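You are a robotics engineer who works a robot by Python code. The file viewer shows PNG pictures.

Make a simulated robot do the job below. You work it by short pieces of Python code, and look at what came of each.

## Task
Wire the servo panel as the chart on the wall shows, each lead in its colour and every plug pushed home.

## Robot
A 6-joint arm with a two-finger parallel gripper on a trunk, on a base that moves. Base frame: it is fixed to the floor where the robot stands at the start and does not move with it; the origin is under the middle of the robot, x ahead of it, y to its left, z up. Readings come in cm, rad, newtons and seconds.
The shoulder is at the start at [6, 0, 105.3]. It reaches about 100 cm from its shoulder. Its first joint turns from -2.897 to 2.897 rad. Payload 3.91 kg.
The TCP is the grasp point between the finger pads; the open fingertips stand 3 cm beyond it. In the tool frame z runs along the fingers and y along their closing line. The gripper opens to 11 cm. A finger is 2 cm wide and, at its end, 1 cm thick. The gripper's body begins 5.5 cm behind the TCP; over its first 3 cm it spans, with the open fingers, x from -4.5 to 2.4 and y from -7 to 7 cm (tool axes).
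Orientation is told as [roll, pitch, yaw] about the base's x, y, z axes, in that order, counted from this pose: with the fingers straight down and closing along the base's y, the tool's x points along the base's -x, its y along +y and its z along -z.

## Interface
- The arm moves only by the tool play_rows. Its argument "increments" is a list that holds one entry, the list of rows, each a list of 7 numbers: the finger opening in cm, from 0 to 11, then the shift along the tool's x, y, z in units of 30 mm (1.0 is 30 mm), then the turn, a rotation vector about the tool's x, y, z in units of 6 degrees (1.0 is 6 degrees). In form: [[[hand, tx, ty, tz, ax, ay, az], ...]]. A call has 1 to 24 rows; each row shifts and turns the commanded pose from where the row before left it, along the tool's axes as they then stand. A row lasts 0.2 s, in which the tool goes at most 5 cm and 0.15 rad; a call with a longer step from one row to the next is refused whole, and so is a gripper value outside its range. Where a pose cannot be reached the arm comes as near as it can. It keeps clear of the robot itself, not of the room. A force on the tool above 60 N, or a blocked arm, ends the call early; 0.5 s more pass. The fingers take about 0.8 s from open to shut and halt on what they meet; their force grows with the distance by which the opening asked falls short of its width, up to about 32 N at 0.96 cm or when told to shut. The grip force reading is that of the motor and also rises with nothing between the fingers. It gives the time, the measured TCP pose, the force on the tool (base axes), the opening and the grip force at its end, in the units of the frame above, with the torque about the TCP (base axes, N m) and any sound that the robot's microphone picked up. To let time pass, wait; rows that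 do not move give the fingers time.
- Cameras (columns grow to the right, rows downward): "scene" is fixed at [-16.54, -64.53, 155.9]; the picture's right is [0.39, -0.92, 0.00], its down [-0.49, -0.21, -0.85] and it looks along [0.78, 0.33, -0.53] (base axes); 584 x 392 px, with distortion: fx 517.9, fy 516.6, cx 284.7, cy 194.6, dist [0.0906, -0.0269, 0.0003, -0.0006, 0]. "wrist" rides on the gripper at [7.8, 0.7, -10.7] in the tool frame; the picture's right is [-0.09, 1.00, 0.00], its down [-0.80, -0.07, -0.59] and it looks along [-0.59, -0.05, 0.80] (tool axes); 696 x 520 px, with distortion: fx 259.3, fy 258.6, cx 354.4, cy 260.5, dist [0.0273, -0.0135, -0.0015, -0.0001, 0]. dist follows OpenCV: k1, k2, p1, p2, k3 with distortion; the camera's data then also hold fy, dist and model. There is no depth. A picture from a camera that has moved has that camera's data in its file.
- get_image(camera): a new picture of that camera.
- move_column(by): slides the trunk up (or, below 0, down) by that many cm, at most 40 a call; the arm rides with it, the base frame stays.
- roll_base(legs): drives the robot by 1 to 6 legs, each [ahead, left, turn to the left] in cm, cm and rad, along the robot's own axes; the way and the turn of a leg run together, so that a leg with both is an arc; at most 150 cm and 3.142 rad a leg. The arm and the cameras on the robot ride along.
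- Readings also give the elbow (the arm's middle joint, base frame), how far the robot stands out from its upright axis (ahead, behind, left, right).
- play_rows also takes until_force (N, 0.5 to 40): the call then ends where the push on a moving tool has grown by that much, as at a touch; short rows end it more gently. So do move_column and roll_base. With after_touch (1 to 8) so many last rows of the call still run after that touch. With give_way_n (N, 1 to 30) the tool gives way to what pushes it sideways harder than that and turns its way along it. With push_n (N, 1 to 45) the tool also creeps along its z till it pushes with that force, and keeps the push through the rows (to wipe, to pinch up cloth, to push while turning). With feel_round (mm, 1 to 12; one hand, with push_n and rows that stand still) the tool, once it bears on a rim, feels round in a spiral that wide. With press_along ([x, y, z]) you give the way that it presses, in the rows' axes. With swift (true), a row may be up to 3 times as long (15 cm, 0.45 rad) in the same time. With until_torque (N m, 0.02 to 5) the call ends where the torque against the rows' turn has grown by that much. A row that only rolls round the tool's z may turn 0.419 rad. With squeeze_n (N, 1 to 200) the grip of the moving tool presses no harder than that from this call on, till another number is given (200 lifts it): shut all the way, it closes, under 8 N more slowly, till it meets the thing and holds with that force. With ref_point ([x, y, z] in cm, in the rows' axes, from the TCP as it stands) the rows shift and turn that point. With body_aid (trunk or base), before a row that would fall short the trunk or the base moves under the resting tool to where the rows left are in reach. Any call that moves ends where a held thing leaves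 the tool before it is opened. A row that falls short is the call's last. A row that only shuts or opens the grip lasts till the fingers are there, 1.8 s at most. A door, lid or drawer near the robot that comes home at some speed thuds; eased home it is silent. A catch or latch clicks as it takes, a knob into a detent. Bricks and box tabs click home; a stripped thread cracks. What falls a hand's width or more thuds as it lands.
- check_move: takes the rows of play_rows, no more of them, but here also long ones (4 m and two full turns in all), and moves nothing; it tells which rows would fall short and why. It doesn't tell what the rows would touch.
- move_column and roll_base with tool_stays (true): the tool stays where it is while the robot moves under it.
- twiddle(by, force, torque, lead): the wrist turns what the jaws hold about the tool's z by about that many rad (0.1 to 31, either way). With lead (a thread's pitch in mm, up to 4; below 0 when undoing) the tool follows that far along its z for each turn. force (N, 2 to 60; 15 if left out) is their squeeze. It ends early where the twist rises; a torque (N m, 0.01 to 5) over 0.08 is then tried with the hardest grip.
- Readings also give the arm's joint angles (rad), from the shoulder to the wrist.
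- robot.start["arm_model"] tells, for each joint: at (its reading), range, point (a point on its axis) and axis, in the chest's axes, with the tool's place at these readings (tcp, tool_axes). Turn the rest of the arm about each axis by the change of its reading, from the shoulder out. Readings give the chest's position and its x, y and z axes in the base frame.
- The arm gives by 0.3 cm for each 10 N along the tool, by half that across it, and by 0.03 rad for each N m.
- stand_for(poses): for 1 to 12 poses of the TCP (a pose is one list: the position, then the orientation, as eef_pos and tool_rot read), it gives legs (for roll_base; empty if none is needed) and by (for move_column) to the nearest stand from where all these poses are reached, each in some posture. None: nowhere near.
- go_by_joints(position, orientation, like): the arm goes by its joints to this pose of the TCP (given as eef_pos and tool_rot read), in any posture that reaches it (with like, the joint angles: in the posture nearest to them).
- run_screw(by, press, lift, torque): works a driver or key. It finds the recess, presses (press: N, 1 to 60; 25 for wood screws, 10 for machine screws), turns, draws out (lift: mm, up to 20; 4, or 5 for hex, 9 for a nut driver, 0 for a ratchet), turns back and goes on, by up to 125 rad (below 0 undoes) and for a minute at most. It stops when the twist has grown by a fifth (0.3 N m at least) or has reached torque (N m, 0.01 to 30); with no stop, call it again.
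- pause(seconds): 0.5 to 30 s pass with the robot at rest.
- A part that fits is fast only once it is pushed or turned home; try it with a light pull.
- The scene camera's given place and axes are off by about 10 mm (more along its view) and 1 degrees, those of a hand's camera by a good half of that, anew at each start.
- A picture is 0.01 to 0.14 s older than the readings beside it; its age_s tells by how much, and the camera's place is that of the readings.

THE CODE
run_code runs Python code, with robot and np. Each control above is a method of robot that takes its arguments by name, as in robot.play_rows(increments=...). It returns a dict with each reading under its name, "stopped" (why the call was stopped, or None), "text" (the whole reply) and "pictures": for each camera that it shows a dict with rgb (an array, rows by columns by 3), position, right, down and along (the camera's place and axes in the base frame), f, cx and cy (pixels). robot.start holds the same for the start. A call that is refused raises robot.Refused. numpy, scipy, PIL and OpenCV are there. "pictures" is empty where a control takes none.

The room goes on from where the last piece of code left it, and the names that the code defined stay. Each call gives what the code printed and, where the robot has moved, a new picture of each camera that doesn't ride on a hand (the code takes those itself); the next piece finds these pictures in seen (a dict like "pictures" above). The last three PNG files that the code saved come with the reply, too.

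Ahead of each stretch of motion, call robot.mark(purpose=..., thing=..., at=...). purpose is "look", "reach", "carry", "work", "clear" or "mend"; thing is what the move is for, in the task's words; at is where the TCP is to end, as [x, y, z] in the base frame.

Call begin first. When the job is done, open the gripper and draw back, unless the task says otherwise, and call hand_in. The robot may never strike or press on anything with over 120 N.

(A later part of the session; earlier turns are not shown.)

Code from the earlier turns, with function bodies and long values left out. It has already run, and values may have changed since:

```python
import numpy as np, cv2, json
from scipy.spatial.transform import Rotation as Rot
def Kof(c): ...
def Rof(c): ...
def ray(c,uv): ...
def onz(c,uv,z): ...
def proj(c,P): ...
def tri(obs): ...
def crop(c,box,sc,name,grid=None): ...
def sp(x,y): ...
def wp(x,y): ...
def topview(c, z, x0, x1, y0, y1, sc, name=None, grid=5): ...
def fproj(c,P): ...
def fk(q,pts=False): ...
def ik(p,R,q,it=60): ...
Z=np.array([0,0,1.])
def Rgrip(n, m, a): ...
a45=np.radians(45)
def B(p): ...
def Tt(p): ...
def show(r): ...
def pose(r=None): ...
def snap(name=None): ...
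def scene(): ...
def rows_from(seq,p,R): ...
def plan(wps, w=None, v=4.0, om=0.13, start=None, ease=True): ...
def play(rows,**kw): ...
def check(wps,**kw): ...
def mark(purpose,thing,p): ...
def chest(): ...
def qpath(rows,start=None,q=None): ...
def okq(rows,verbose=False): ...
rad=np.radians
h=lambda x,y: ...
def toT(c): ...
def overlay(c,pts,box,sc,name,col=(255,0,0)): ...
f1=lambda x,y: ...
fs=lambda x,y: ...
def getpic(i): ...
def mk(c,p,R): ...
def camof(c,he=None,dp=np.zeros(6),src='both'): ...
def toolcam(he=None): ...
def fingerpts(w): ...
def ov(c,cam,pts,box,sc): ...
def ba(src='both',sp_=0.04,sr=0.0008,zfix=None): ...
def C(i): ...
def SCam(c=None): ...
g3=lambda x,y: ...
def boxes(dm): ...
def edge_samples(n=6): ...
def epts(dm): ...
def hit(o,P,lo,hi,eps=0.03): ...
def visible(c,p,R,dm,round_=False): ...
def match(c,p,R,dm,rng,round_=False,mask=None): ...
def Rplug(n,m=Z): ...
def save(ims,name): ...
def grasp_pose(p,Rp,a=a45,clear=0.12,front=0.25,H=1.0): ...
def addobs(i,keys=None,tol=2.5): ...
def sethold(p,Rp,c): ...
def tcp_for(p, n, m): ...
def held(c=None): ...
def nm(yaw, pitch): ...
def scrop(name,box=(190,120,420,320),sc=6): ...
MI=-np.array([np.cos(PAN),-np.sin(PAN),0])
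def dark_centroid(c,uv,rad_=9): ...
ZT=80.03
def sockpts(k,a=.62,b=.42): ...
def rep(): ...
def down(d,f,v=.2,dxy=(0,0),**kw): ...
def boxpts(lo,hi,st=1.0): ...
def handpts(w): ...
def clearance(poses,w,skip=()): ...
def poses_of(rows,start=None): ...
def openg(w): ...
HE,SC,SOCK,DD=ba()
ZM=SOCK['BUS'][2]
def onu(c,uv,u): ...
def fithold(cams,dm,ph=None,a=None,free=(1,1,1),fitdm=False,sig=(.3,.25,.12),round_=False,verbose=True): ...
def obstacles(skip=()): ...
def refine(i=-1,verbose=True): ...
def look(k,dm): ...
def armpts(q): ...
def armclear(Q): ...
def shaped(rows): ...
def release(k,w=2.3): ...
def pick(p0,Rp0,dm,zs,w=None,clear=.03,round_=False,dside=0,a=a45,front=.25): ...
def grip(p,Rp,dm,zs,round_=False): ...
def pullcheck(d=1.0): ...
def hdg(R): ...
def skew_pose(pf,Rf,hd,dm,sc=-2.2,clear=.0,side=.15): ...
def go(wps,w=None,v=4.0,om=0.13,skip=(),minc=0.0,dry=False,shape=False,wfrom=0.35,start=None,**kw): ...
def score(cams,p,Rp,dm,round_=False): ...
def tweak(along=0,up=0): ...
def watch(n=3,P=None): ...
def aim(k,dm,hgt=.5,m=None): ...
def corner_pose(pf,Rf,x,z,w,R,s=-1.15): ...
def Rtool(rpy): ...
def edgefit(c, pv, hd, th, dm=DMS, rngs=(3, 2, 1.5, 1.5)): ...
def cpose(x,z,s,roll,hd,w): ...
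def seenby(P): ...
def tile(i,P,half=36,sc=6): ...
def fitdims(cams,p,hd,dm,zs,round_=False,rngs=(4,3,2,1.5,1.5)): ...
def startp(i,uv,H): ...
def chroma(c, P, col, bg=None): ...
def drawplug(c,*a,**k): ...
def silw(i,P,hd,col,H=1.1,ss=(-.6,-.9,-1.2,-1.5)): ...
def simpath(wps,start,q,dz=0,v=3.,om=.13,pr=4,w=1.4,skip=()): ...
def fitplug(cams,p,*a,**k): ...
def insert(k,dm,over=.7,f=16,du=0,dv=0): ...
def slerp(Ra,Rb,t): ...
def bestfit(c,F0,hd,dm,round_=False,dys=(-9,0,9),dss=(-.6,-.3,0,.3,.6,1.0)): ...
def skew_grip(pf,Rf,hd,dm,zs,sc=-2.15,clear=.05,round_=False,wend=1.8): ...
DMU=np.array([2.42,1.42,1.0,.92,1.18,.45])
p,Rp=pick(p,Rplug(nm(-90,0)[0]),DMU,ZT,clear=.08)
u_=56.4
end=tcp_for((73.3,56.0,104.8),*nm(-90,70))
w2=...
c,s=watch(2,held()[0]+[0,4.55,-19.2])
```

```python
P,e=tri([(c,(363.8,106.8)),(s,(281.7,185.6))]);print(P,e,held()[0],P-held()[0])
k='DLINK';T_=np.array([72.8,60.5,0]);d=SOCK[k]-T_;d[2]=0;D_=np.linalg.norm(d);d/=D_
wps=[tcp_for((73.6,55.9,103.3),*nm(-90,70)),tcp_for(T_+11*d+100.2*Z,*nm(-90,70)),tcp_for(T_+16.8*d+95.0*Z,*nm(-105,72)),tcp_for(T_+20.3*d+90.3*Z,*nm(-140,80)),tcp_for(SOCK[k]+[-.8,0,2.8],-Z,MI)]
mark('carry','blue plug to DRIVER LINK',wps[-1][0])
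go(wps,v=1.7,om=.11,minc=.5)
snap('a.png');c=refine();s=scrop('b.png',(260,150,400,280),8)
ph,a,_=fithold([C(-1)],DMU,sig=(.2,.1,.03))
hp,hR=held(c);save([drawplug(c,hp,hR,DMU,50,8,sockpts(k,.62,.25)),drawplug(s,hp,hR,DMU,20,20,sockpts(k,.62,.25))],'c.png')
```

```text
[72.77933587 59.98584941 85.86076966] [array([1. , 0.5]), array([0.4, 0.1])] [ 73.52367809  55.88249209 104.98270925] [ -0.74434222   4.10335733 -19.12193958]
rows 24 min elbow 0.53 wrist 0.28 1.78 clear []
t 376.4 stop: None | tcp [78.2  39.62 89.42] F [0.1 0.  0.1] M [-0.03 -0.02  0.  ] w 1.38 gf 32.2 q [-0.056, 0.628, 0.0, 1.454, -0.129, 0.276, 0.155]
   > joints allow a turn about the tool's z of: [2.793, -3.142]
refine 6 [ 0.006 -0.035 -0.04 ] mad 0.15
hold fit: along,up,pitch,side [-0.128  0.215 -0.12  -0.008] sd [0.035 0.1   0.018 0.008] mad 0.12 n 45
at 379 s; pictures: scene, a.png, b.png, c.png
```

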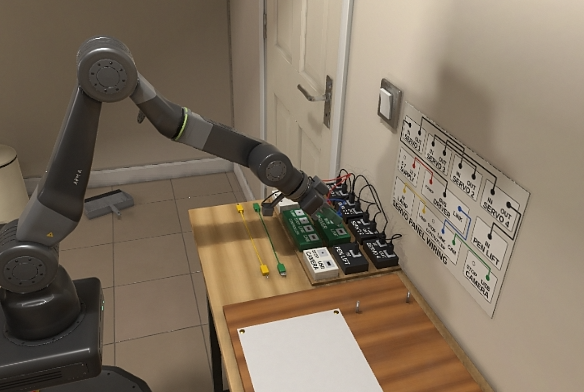

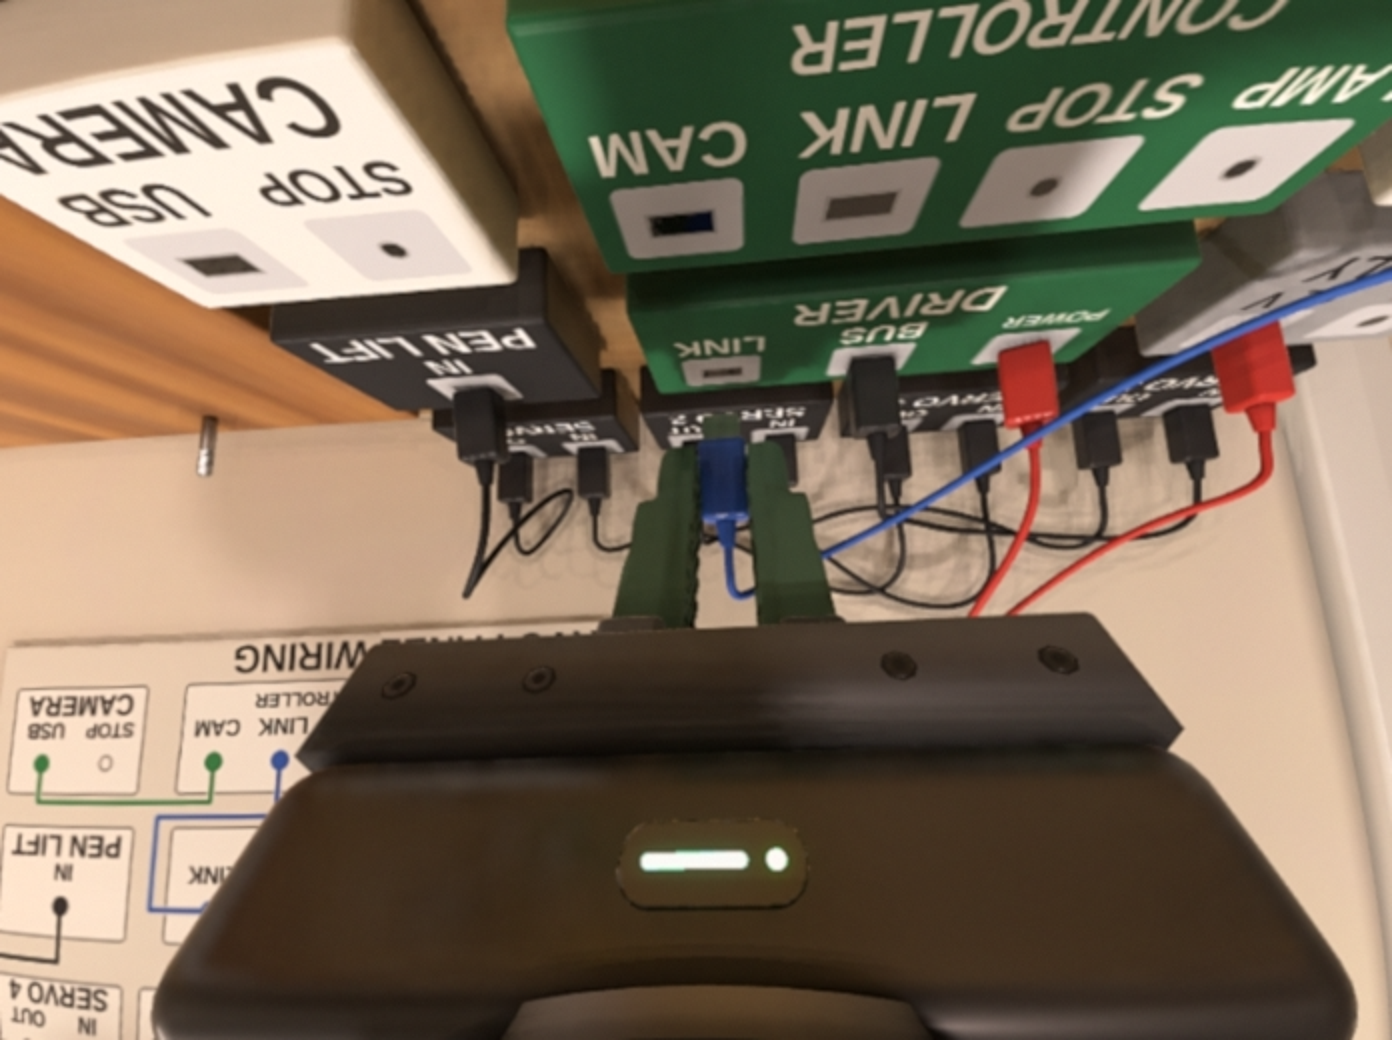

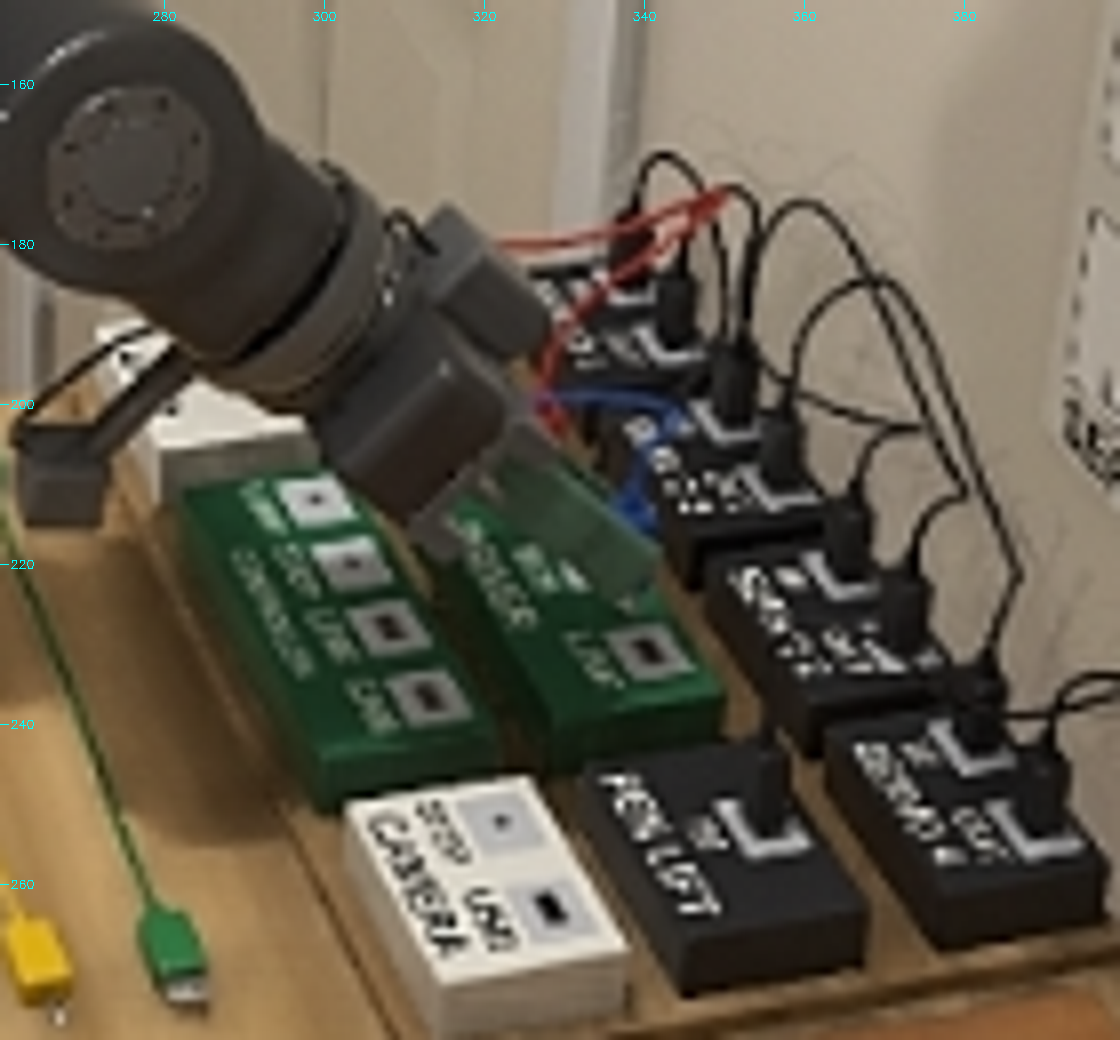

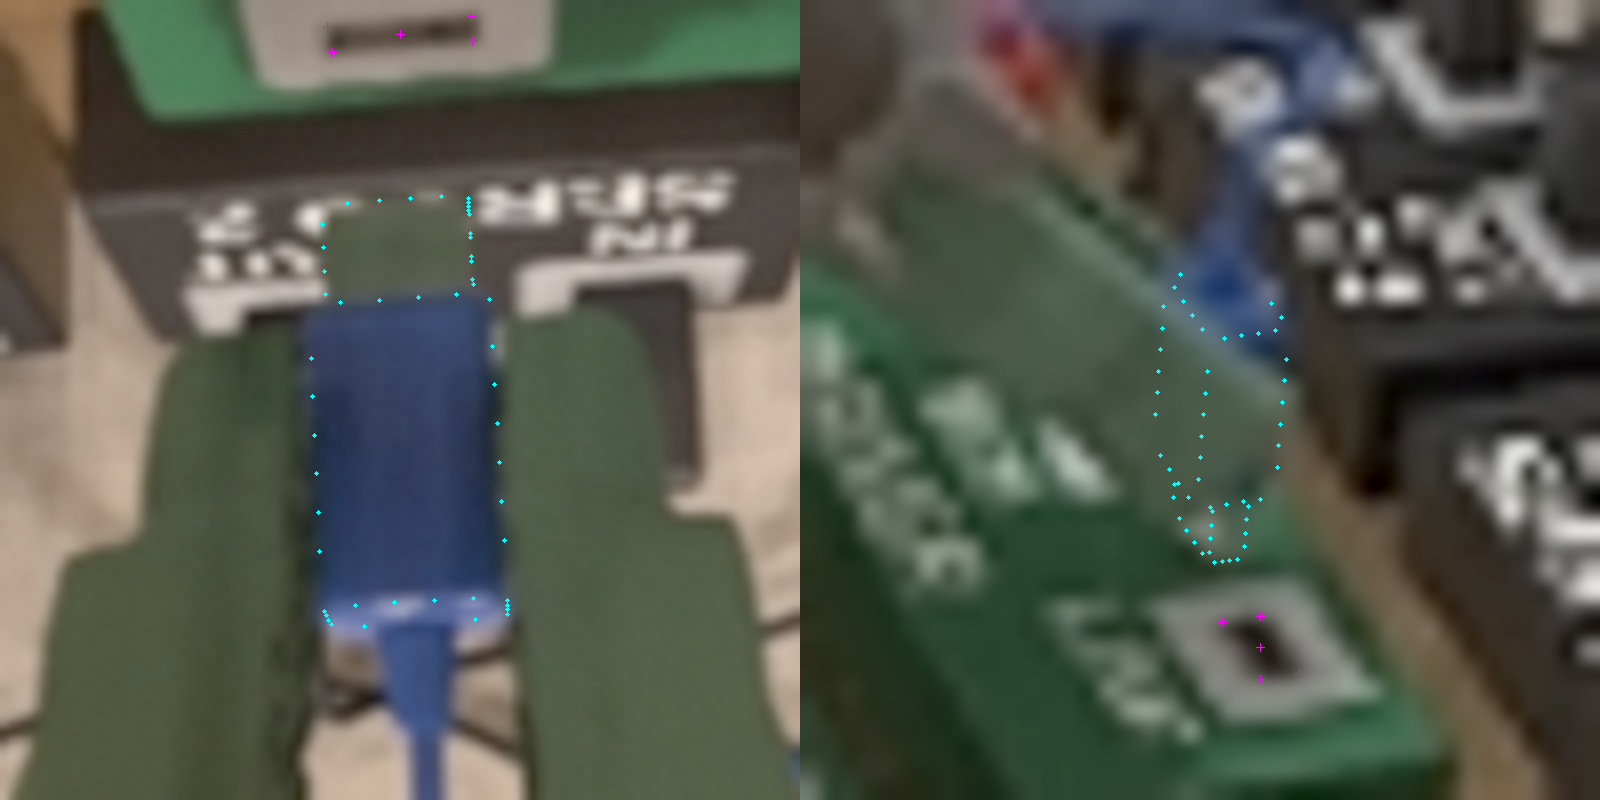

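```python
tweak(-.04,.02)
aim(k,DMU)
r=insert(k,DMU)
look(k,DMU)
```

```text
refine 6 [ 0.006 -0.035 -0.04 ] mad 0.15
rows 3 min elbow 1.44 wrist 0.26 0.27 clear []
t 383.4 stop: None | tcp [79.04 39.72 87.91] F [ 0.2  0.6 -0.4] M [-0.02 -0.01  0.  ] w 1.38 gf 32.5 q [-0.056, 0.663, 0.0, 1.443, -0.141, 0.251, 0.169]
   > joints allow a turn about the tool's z of: [2.793, -3.142]
refine 6 [ 0.01  -0.017  0.011] mad 0.3
error [-0.07  0.01  1.37]
t 385.8 stop: None | tcp [79.24 39.74 86.65] F [-2.2 -1.3 11.6] M [ 0.   -0.28 -0.04] w 1.38 gf 32.0 q [-0.056, 0.689, 0.0, 1.456, -0.164, 0.211, 0.192]
   > joints allow a turn about the tool's z of: [2.793, -3.142]
   > heard: snap
   plug face [81.69 39.71 83.55] above socket 0.1 nose [ 0.009 -0.002 -1.   ]
at 386 s; pictures: scene, c.png
```

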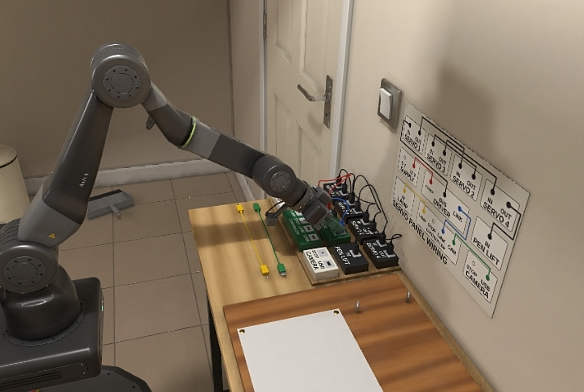

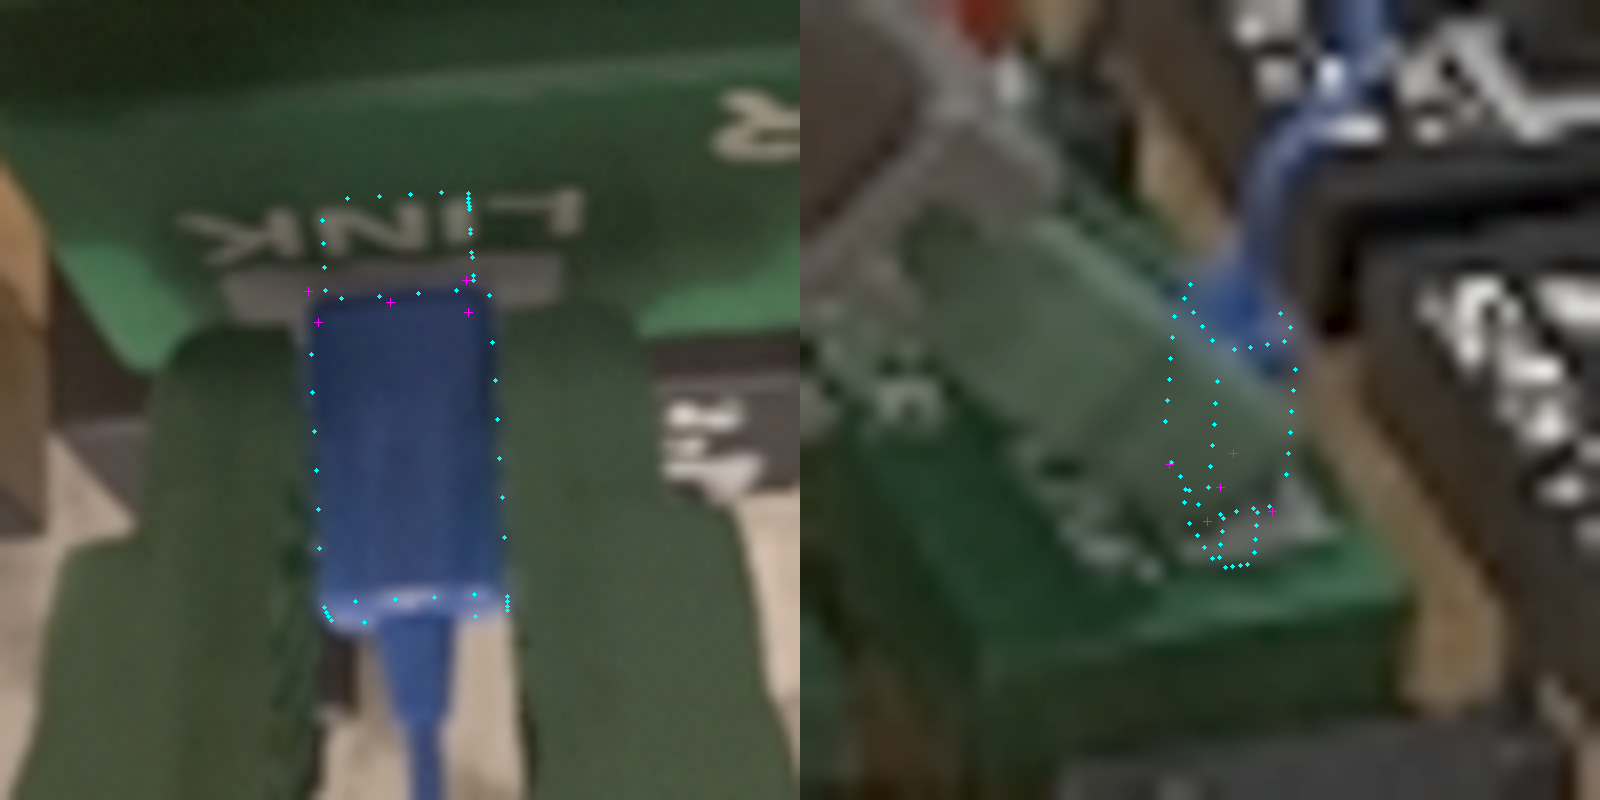

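```python
r=pullcheck(1.0)
if Tt(r['ft_force'])[2]<-2: release(k,w=2.1)
snap('a.png');c=refine();s=scrop('b.png',(260,160,350,235),12)
```

```text
t 386.7 stop: None | tcp [79.32 39.67 86.62] F [ 3.7 -1.3 -5.8] M [-0.02 -0.02 -0.01] w 1.38 gf 31.6 q [-0.058, 0.684, 0.0, 1.445, -0.147, 0.241, 0.175]
   > mean force: [1.32, -3.67, -4.34]
   > joints allow a turn about the tool's z of: [2.793, -3.142]
   plug face [81.72 39.65 83.47] above socket 0.02 nose [-0.01  -0.001 -1.   ]
t 387.9 stop: None | tcp [79.3  39.7  86.63] F [-0.1  0.8  0.1] M [ 0.   -0.03  0.  ] w 2.05 gf 0.0 q [-0.058, 0.686, 0.0, 1.445, -0.145, 0.237, 0.175]
   > mean force: [-0.4, -0.18, -0.1]
   > joints allow a turn about the tool's z of: [2.793, -3.142]
refine 4 [-0.002  0.031 -0.014] mad 0.31
at 388 s; pictures: scene, a.png, b.png
```

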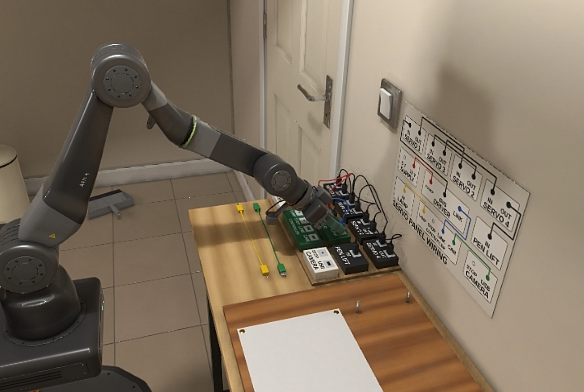

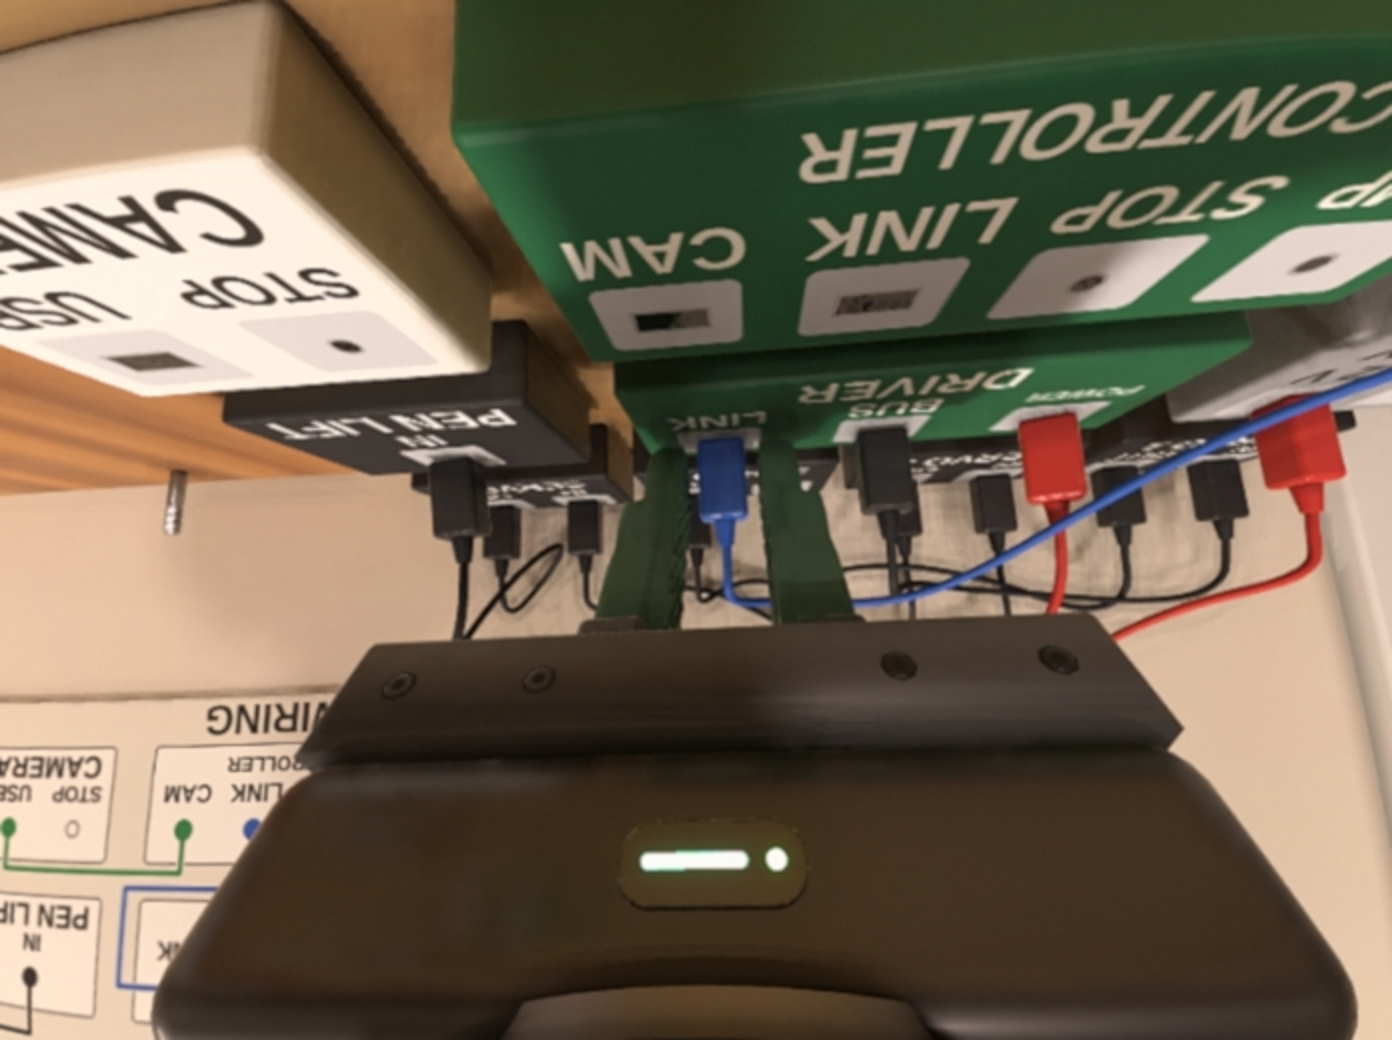

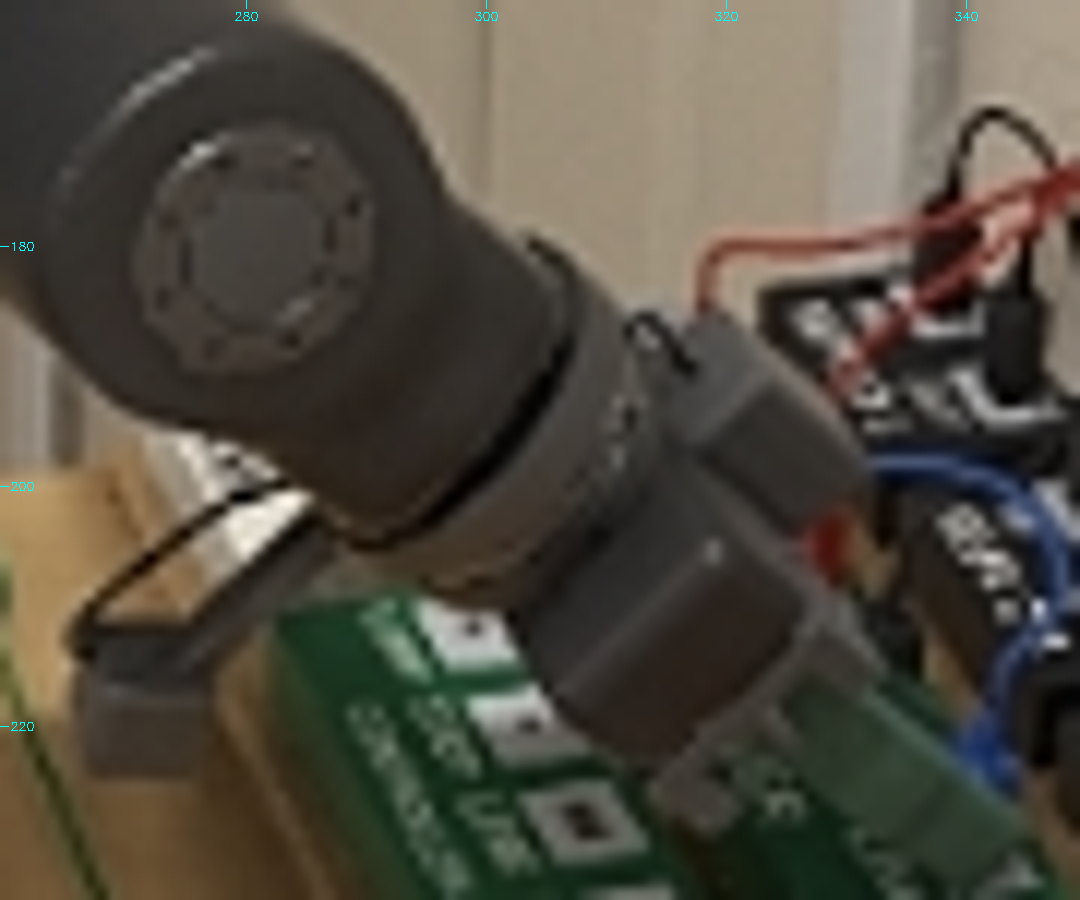

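```python
pf=np.array([73.0,59.0,ZM+.5]);Rf=Rplug(nm(126,0)[0]);g,Rg=grasp_pose(pf,Rf,clear=.05)
p,R=pose()
w1=[(p-4.5*R[:,2],R),((73,47,93),Rgrip(*nm(150,48),a45)),(g+[.3,-.6,4.0],Rg)]
mark('reach','free plug of the blue lead',g)
go(w1,w=2.3,om=.145,minc=.5,skip=['DLINK'])
snap('a.png');c=refine();s=scrop('b.png',(255,150,365,240),10)
```

```text
rows 15 min elbow 0.52 wrist 0.26 1.96 clear []
t 391.4 stop: None | tcp [75.01 55.9  90.61] F [-0.   0.3  0.4] M [-0.01 -0.02 -0.03] w 2.3 gf 0.0 q [-0.087, 1.023, 0.0, 0.536, 0.7, 1.958, 1.155]
   > joints allow a turn about the tool's z of: [1.745, -4.014]
at 391 s; pictures: scene, a.png, b.png
```

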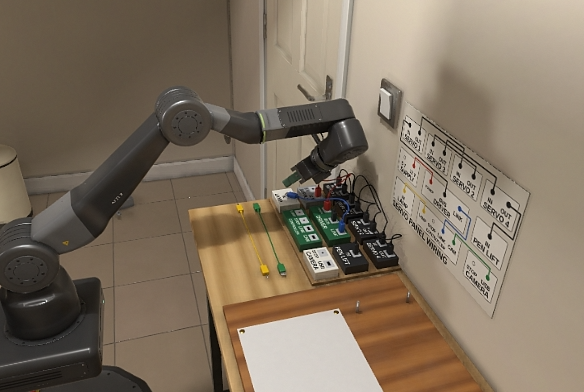

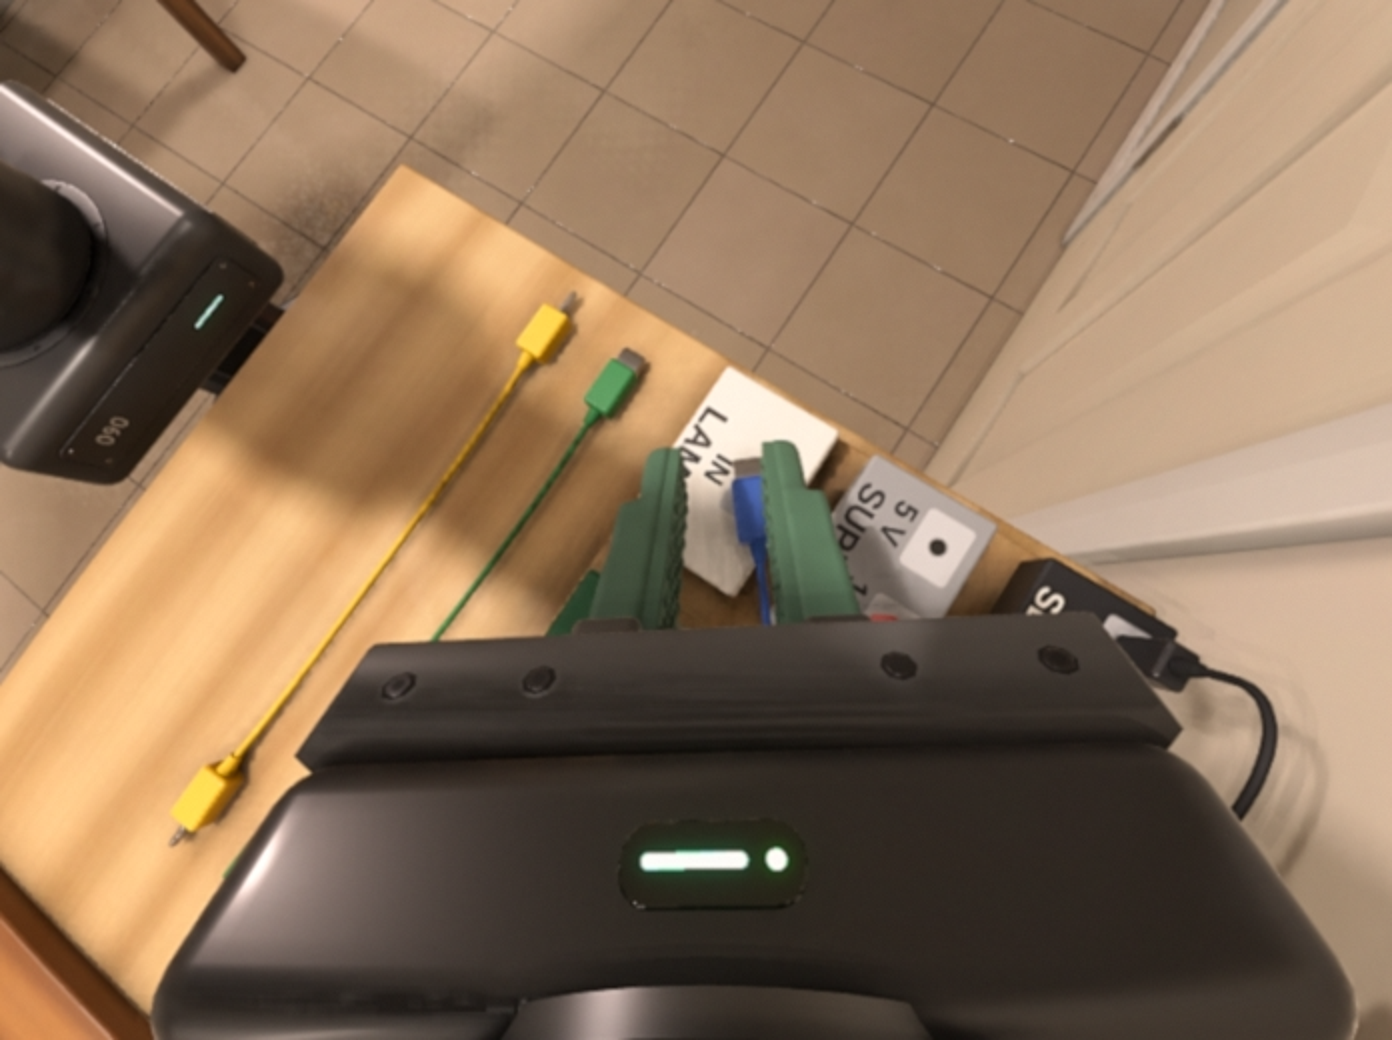

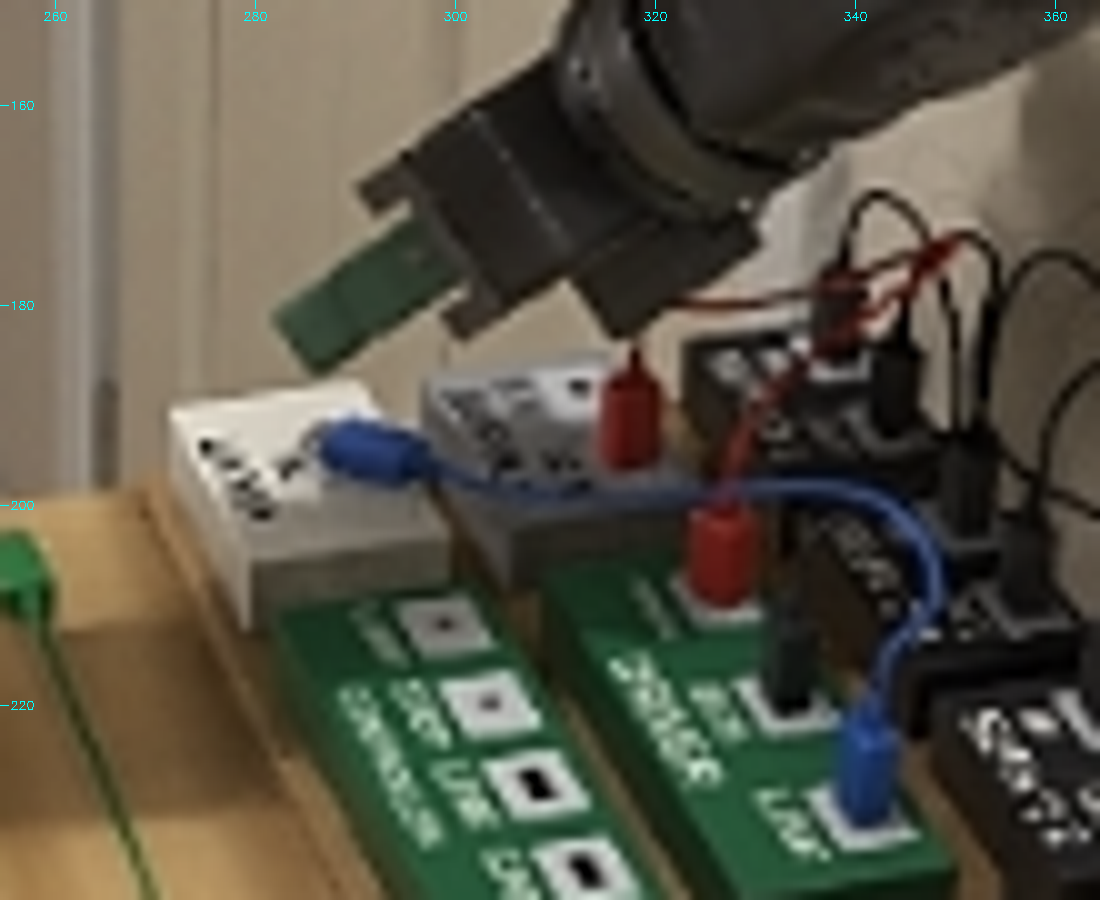

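```python
crop(c,(345,215,405,290),14,'a.png',10);crop(s,(278,183,308,205),36,'b.png',5)
F,e=tri([(c,(375,238.5)),(s,(287.3,194))]);T,e2=tri([(c,(377.5,270)),(s,(296,195.5))]);print(F,e,T,e2,np.linalg.norm(F-T))
ims=[]
for ro in (0,-30,30,-60):
    Ra=Rplug(F-T)@Rot.from_rotvec([rad(ro),0,0]).as_matrix()
    p2,R2,_=fitplug([c,s],F,Ra,DMU,'uvzypr',rngs=(2,1.5,1.5,1.5));print(ro,round(hdg(R2),1),'pitch',np.degrees(np.arcsin(R2[2,0])).round(1),'roll',np.degrees(np.arctan2(R2[2,1],R2[2,2])).round(1),round(score([c],p2,R2,DMU),2),round(score([s],p2,R2,DMU),2))
    ims.append(np.vstack([drawplug(c,p2,R2,DMU,30,7),drawplug(s,p2,R2,DMU,14,15)]))
save(ims,'c.png')
```

```text
[73.99921953 58.84427473 83.72640324] [array([-0.4, -0.7]), array([0.2, 0.1])] [75.66409415 56.69378194 84.29880138] [array([0.1, 0.2]), array([-0.1, -0. ])] 2.7792204640373437
plug [74.16 58.67 83.83] nose [-0.624  0.77  -0.129] wide [-0.758 -0.637 -0.14 ] n 75 mad 0.14 sd [0.018 0.019 0.041 0.012 0.025 0.046] 
0 129.0 pitch -7.4 roll -8.1 0.68 0.63
plug [74.12 58.76 83.7 ] nose [-0.657  0.744 -0.116] wide [-0.554 -0.582 -0.595] n 82 mad 0.25 sd [0.023 0.028 0.047 0.024 0.04  0.048] 
-30 131.5 pitch -6.7 roll -36.8 0.32 0.64
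plug [74.22 58.65 84.06] nose [-0.651  0.746 -0.136] wide [-0.696 -0.517  0.498] n 76 mad 0.22 sd [0.018 0.023 0.046 0.023 0.032 0.046] 
30 131.1 pitch -7.8 roll 30.2 0.37 0.55
plug [74.   58.73 83.77] nose [-0.664  0.727 -0.174] wide [-0.276 -0.454 -0.847] n 81 mad 0.23 sd [0.028 0.033 0.046 0.047 0.055 0.043] 
-60 132.4 pitch -10.0 roll -59.3 0.22 0.68
at 391 s; pictures: a.png, b.png, c.png
```

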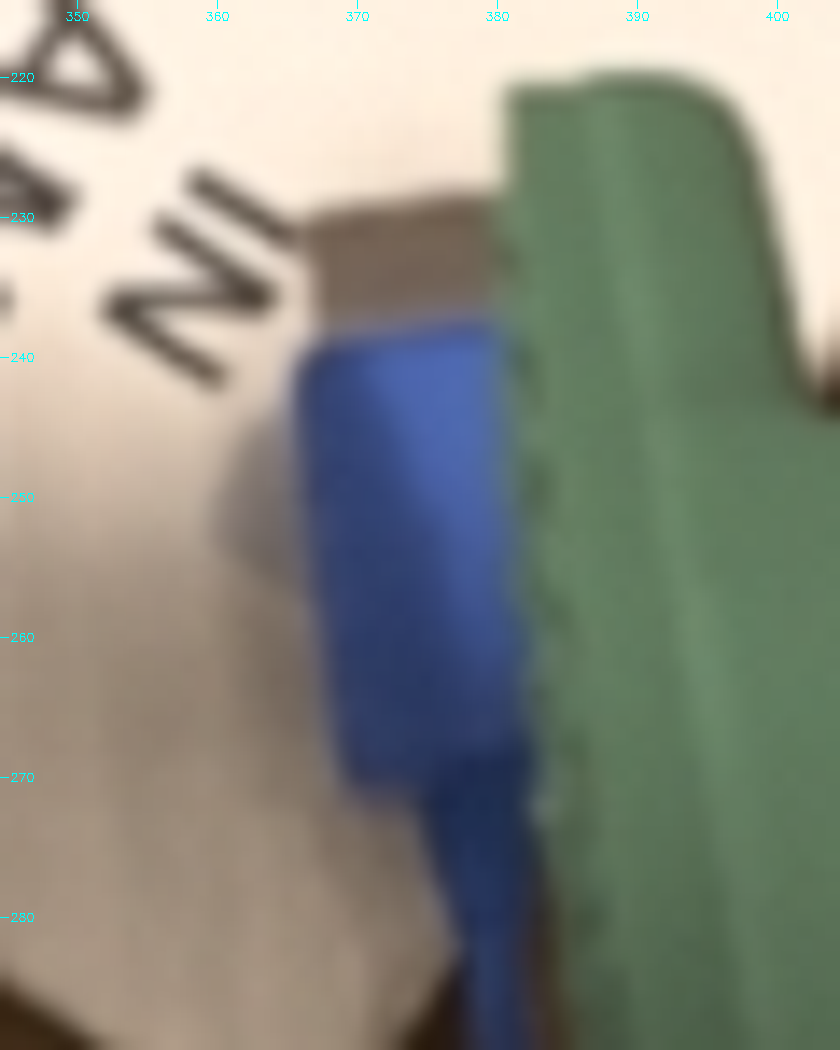

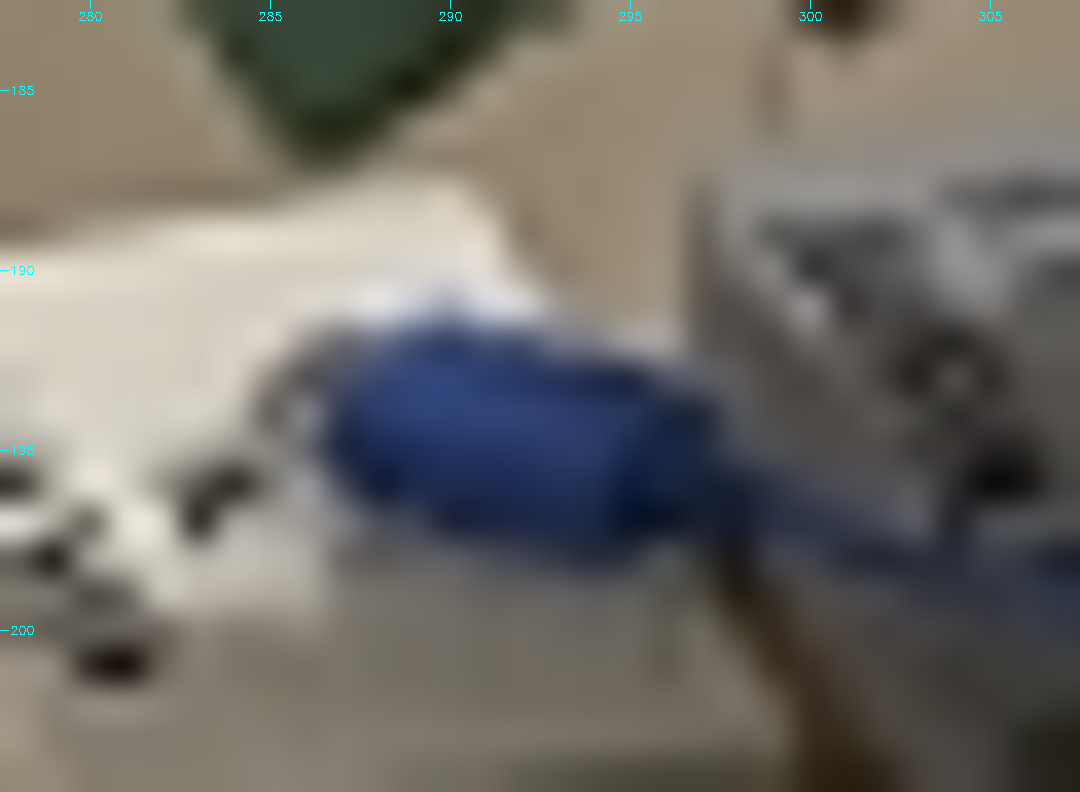

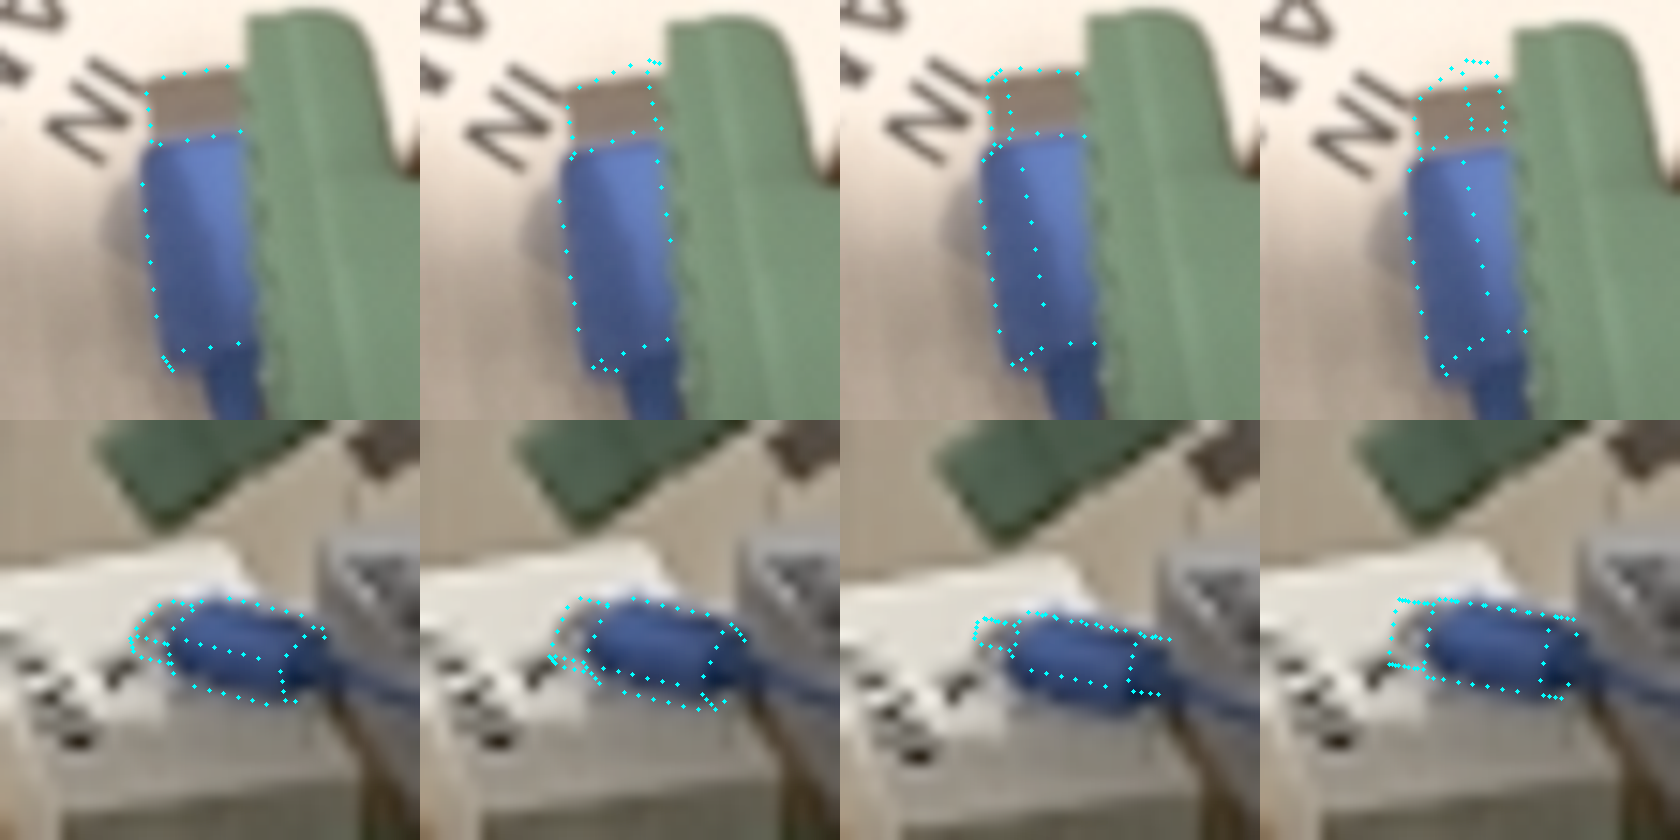

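```python
pf=np.array([74.16,58.67,ZM+.53]);Rf=Rplug(*nm(128.5,7))
g,Rg=grasp_pose(pf,Rf,clear=-.05,front=.2)
c=C(-1);mark('reach','free plug of the blue lead',g)
go([(g+Z*1.6,Rg),(g,Rg)],w=2.3,v=1.2,start=(c['tp2'],c['tR2']),minc=.05,until_force=3)
snap();c=refine();s=SCam(scene())
p,Rp,_=fitplug([c],pf,Rf,DMU,'uvy');t=c['tR2'].T@(p-c['tp2']);print(hdg(Rp),t.round(2),(t[0]+t[2]-4)/2**.5)
save([drawplug(c,p,Rp,DMU,40,9),drawplug(s,p,Rp,DMU,24,15)],'c.png')
```

```text
rows 5 min elbow 0.52 wrist 1.86 1.95 clear [(0.17, 4, ('finger', 'lamp')), (0.74, 4, ('finger', 'sup'))]
t 393.6 stop: None | tcp [75.77 56.73 86.64] F [-0.3  0.5 -0.6] M [ 0.02  0.01 -0.01] w 2.3 gf 0.1 q [-0.127, 1.054, 0.0, 0.562, 0.586, 1.866, 1.087]
   > joints allow a turn about the tool's z of: [1.92, -4.014]
plug [74.1  58.62 83.98] nose [-0.658  0.743 -0.122] wide [-0.748 -0.663  0.   ] n 43 mad 0.19 sd [0.011 0.011 0.007] 
131.54061379339004 [ 0.37 -0.14  3.78] 0.1058527588813686
at 394 s; pictures: scene, c.png
```

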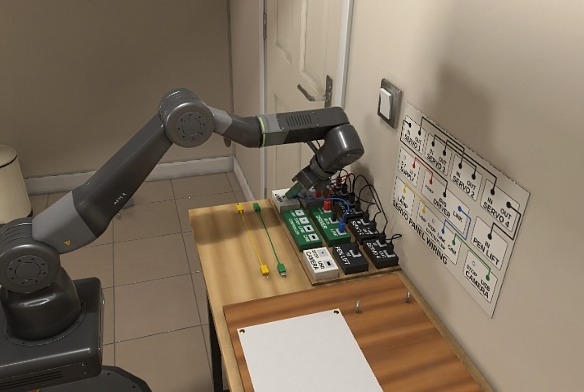

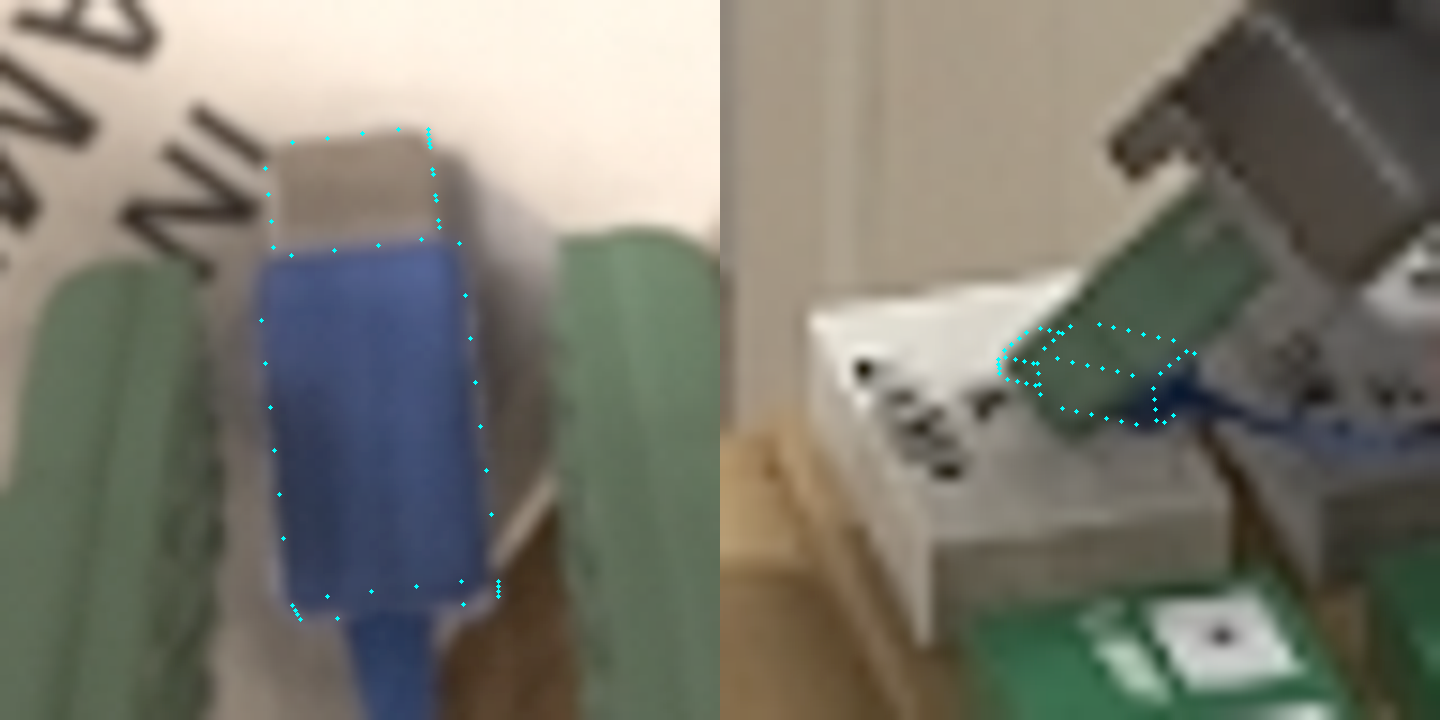

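```python
p0,R=pose();n_=nm(128.5,0)[0]
t=p0-.2*n_-.12*R[:,1]
play(rows_from([(t,R,1.9),(t,R,0),(t,R,0)],p0,R))
snap();c=refine();s=SCam(scene())
y=c['tR2'][:,1];n=np.cross(Z,y);n/=np.linalg.norm(n);hd_=np.degrees(np.arctan2(n[1],n[0]))
tt=c['tR2'].T@(p-c['tp2']);p=p-tt[1]*y
ims=[]
for dip in (0,7):
    pp,RR,_=fitplug([c],[p[0],p[1],ZM+.5],Rplug(*nm(hd_,dip)),DMU,'uv');print(score([c],pp,RR,DMU));sethold(pp,RR,c)
    ims.append(np.vstack([drawplug(c,pp,RR,DMU,32,8),drawplug(s,pp,RR,DMU,16,16)]))
save(ims,'c.png')
ph,a,_=fithold([c],DMU,sig=(.2,.05,.1))
```

```text
t 394.4 stop: None | tcp [75.84 56.45 86.71] F [-0.3 -0.   1. ] M [0.01 0.02 0.  ] w 1.4 gf 32.2 q [-0.124, 1.054, 0.0, 0.56, 0.583, 1.866, 1.086]
   > mean force: [0.33, -0.13, 0.23]
   > joints allow a turn about the tool's z of: [1.92, -4.014]
plug [74.11 58.57 83.95] nose [-0.62   0.785  0.   ] wide [-0.785 -0.62   0.   ] n 41 mad 0.33 sd [0.015 0.015] 
0.3576361829672016
hold [ 0.52 -0.06  3.88] 51.8
plug [74.11 58.57 83.95] nose [-0.615  0.779 -0.122] wide [-0.785 -0.62   0.   ] n 38 mad 0.23 sd [0.012 0.012] 
0.4058607990395894
hold [ 0.51 -0.06  3.88] 44.8
hold fit: along,up,pitch,side [-0.272  0.737 -0.06  -0.045] sd [0.061 0.167 0.031 0.012] mad 0.2 n 39
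at 394 s; pictures: scene, c.png
```

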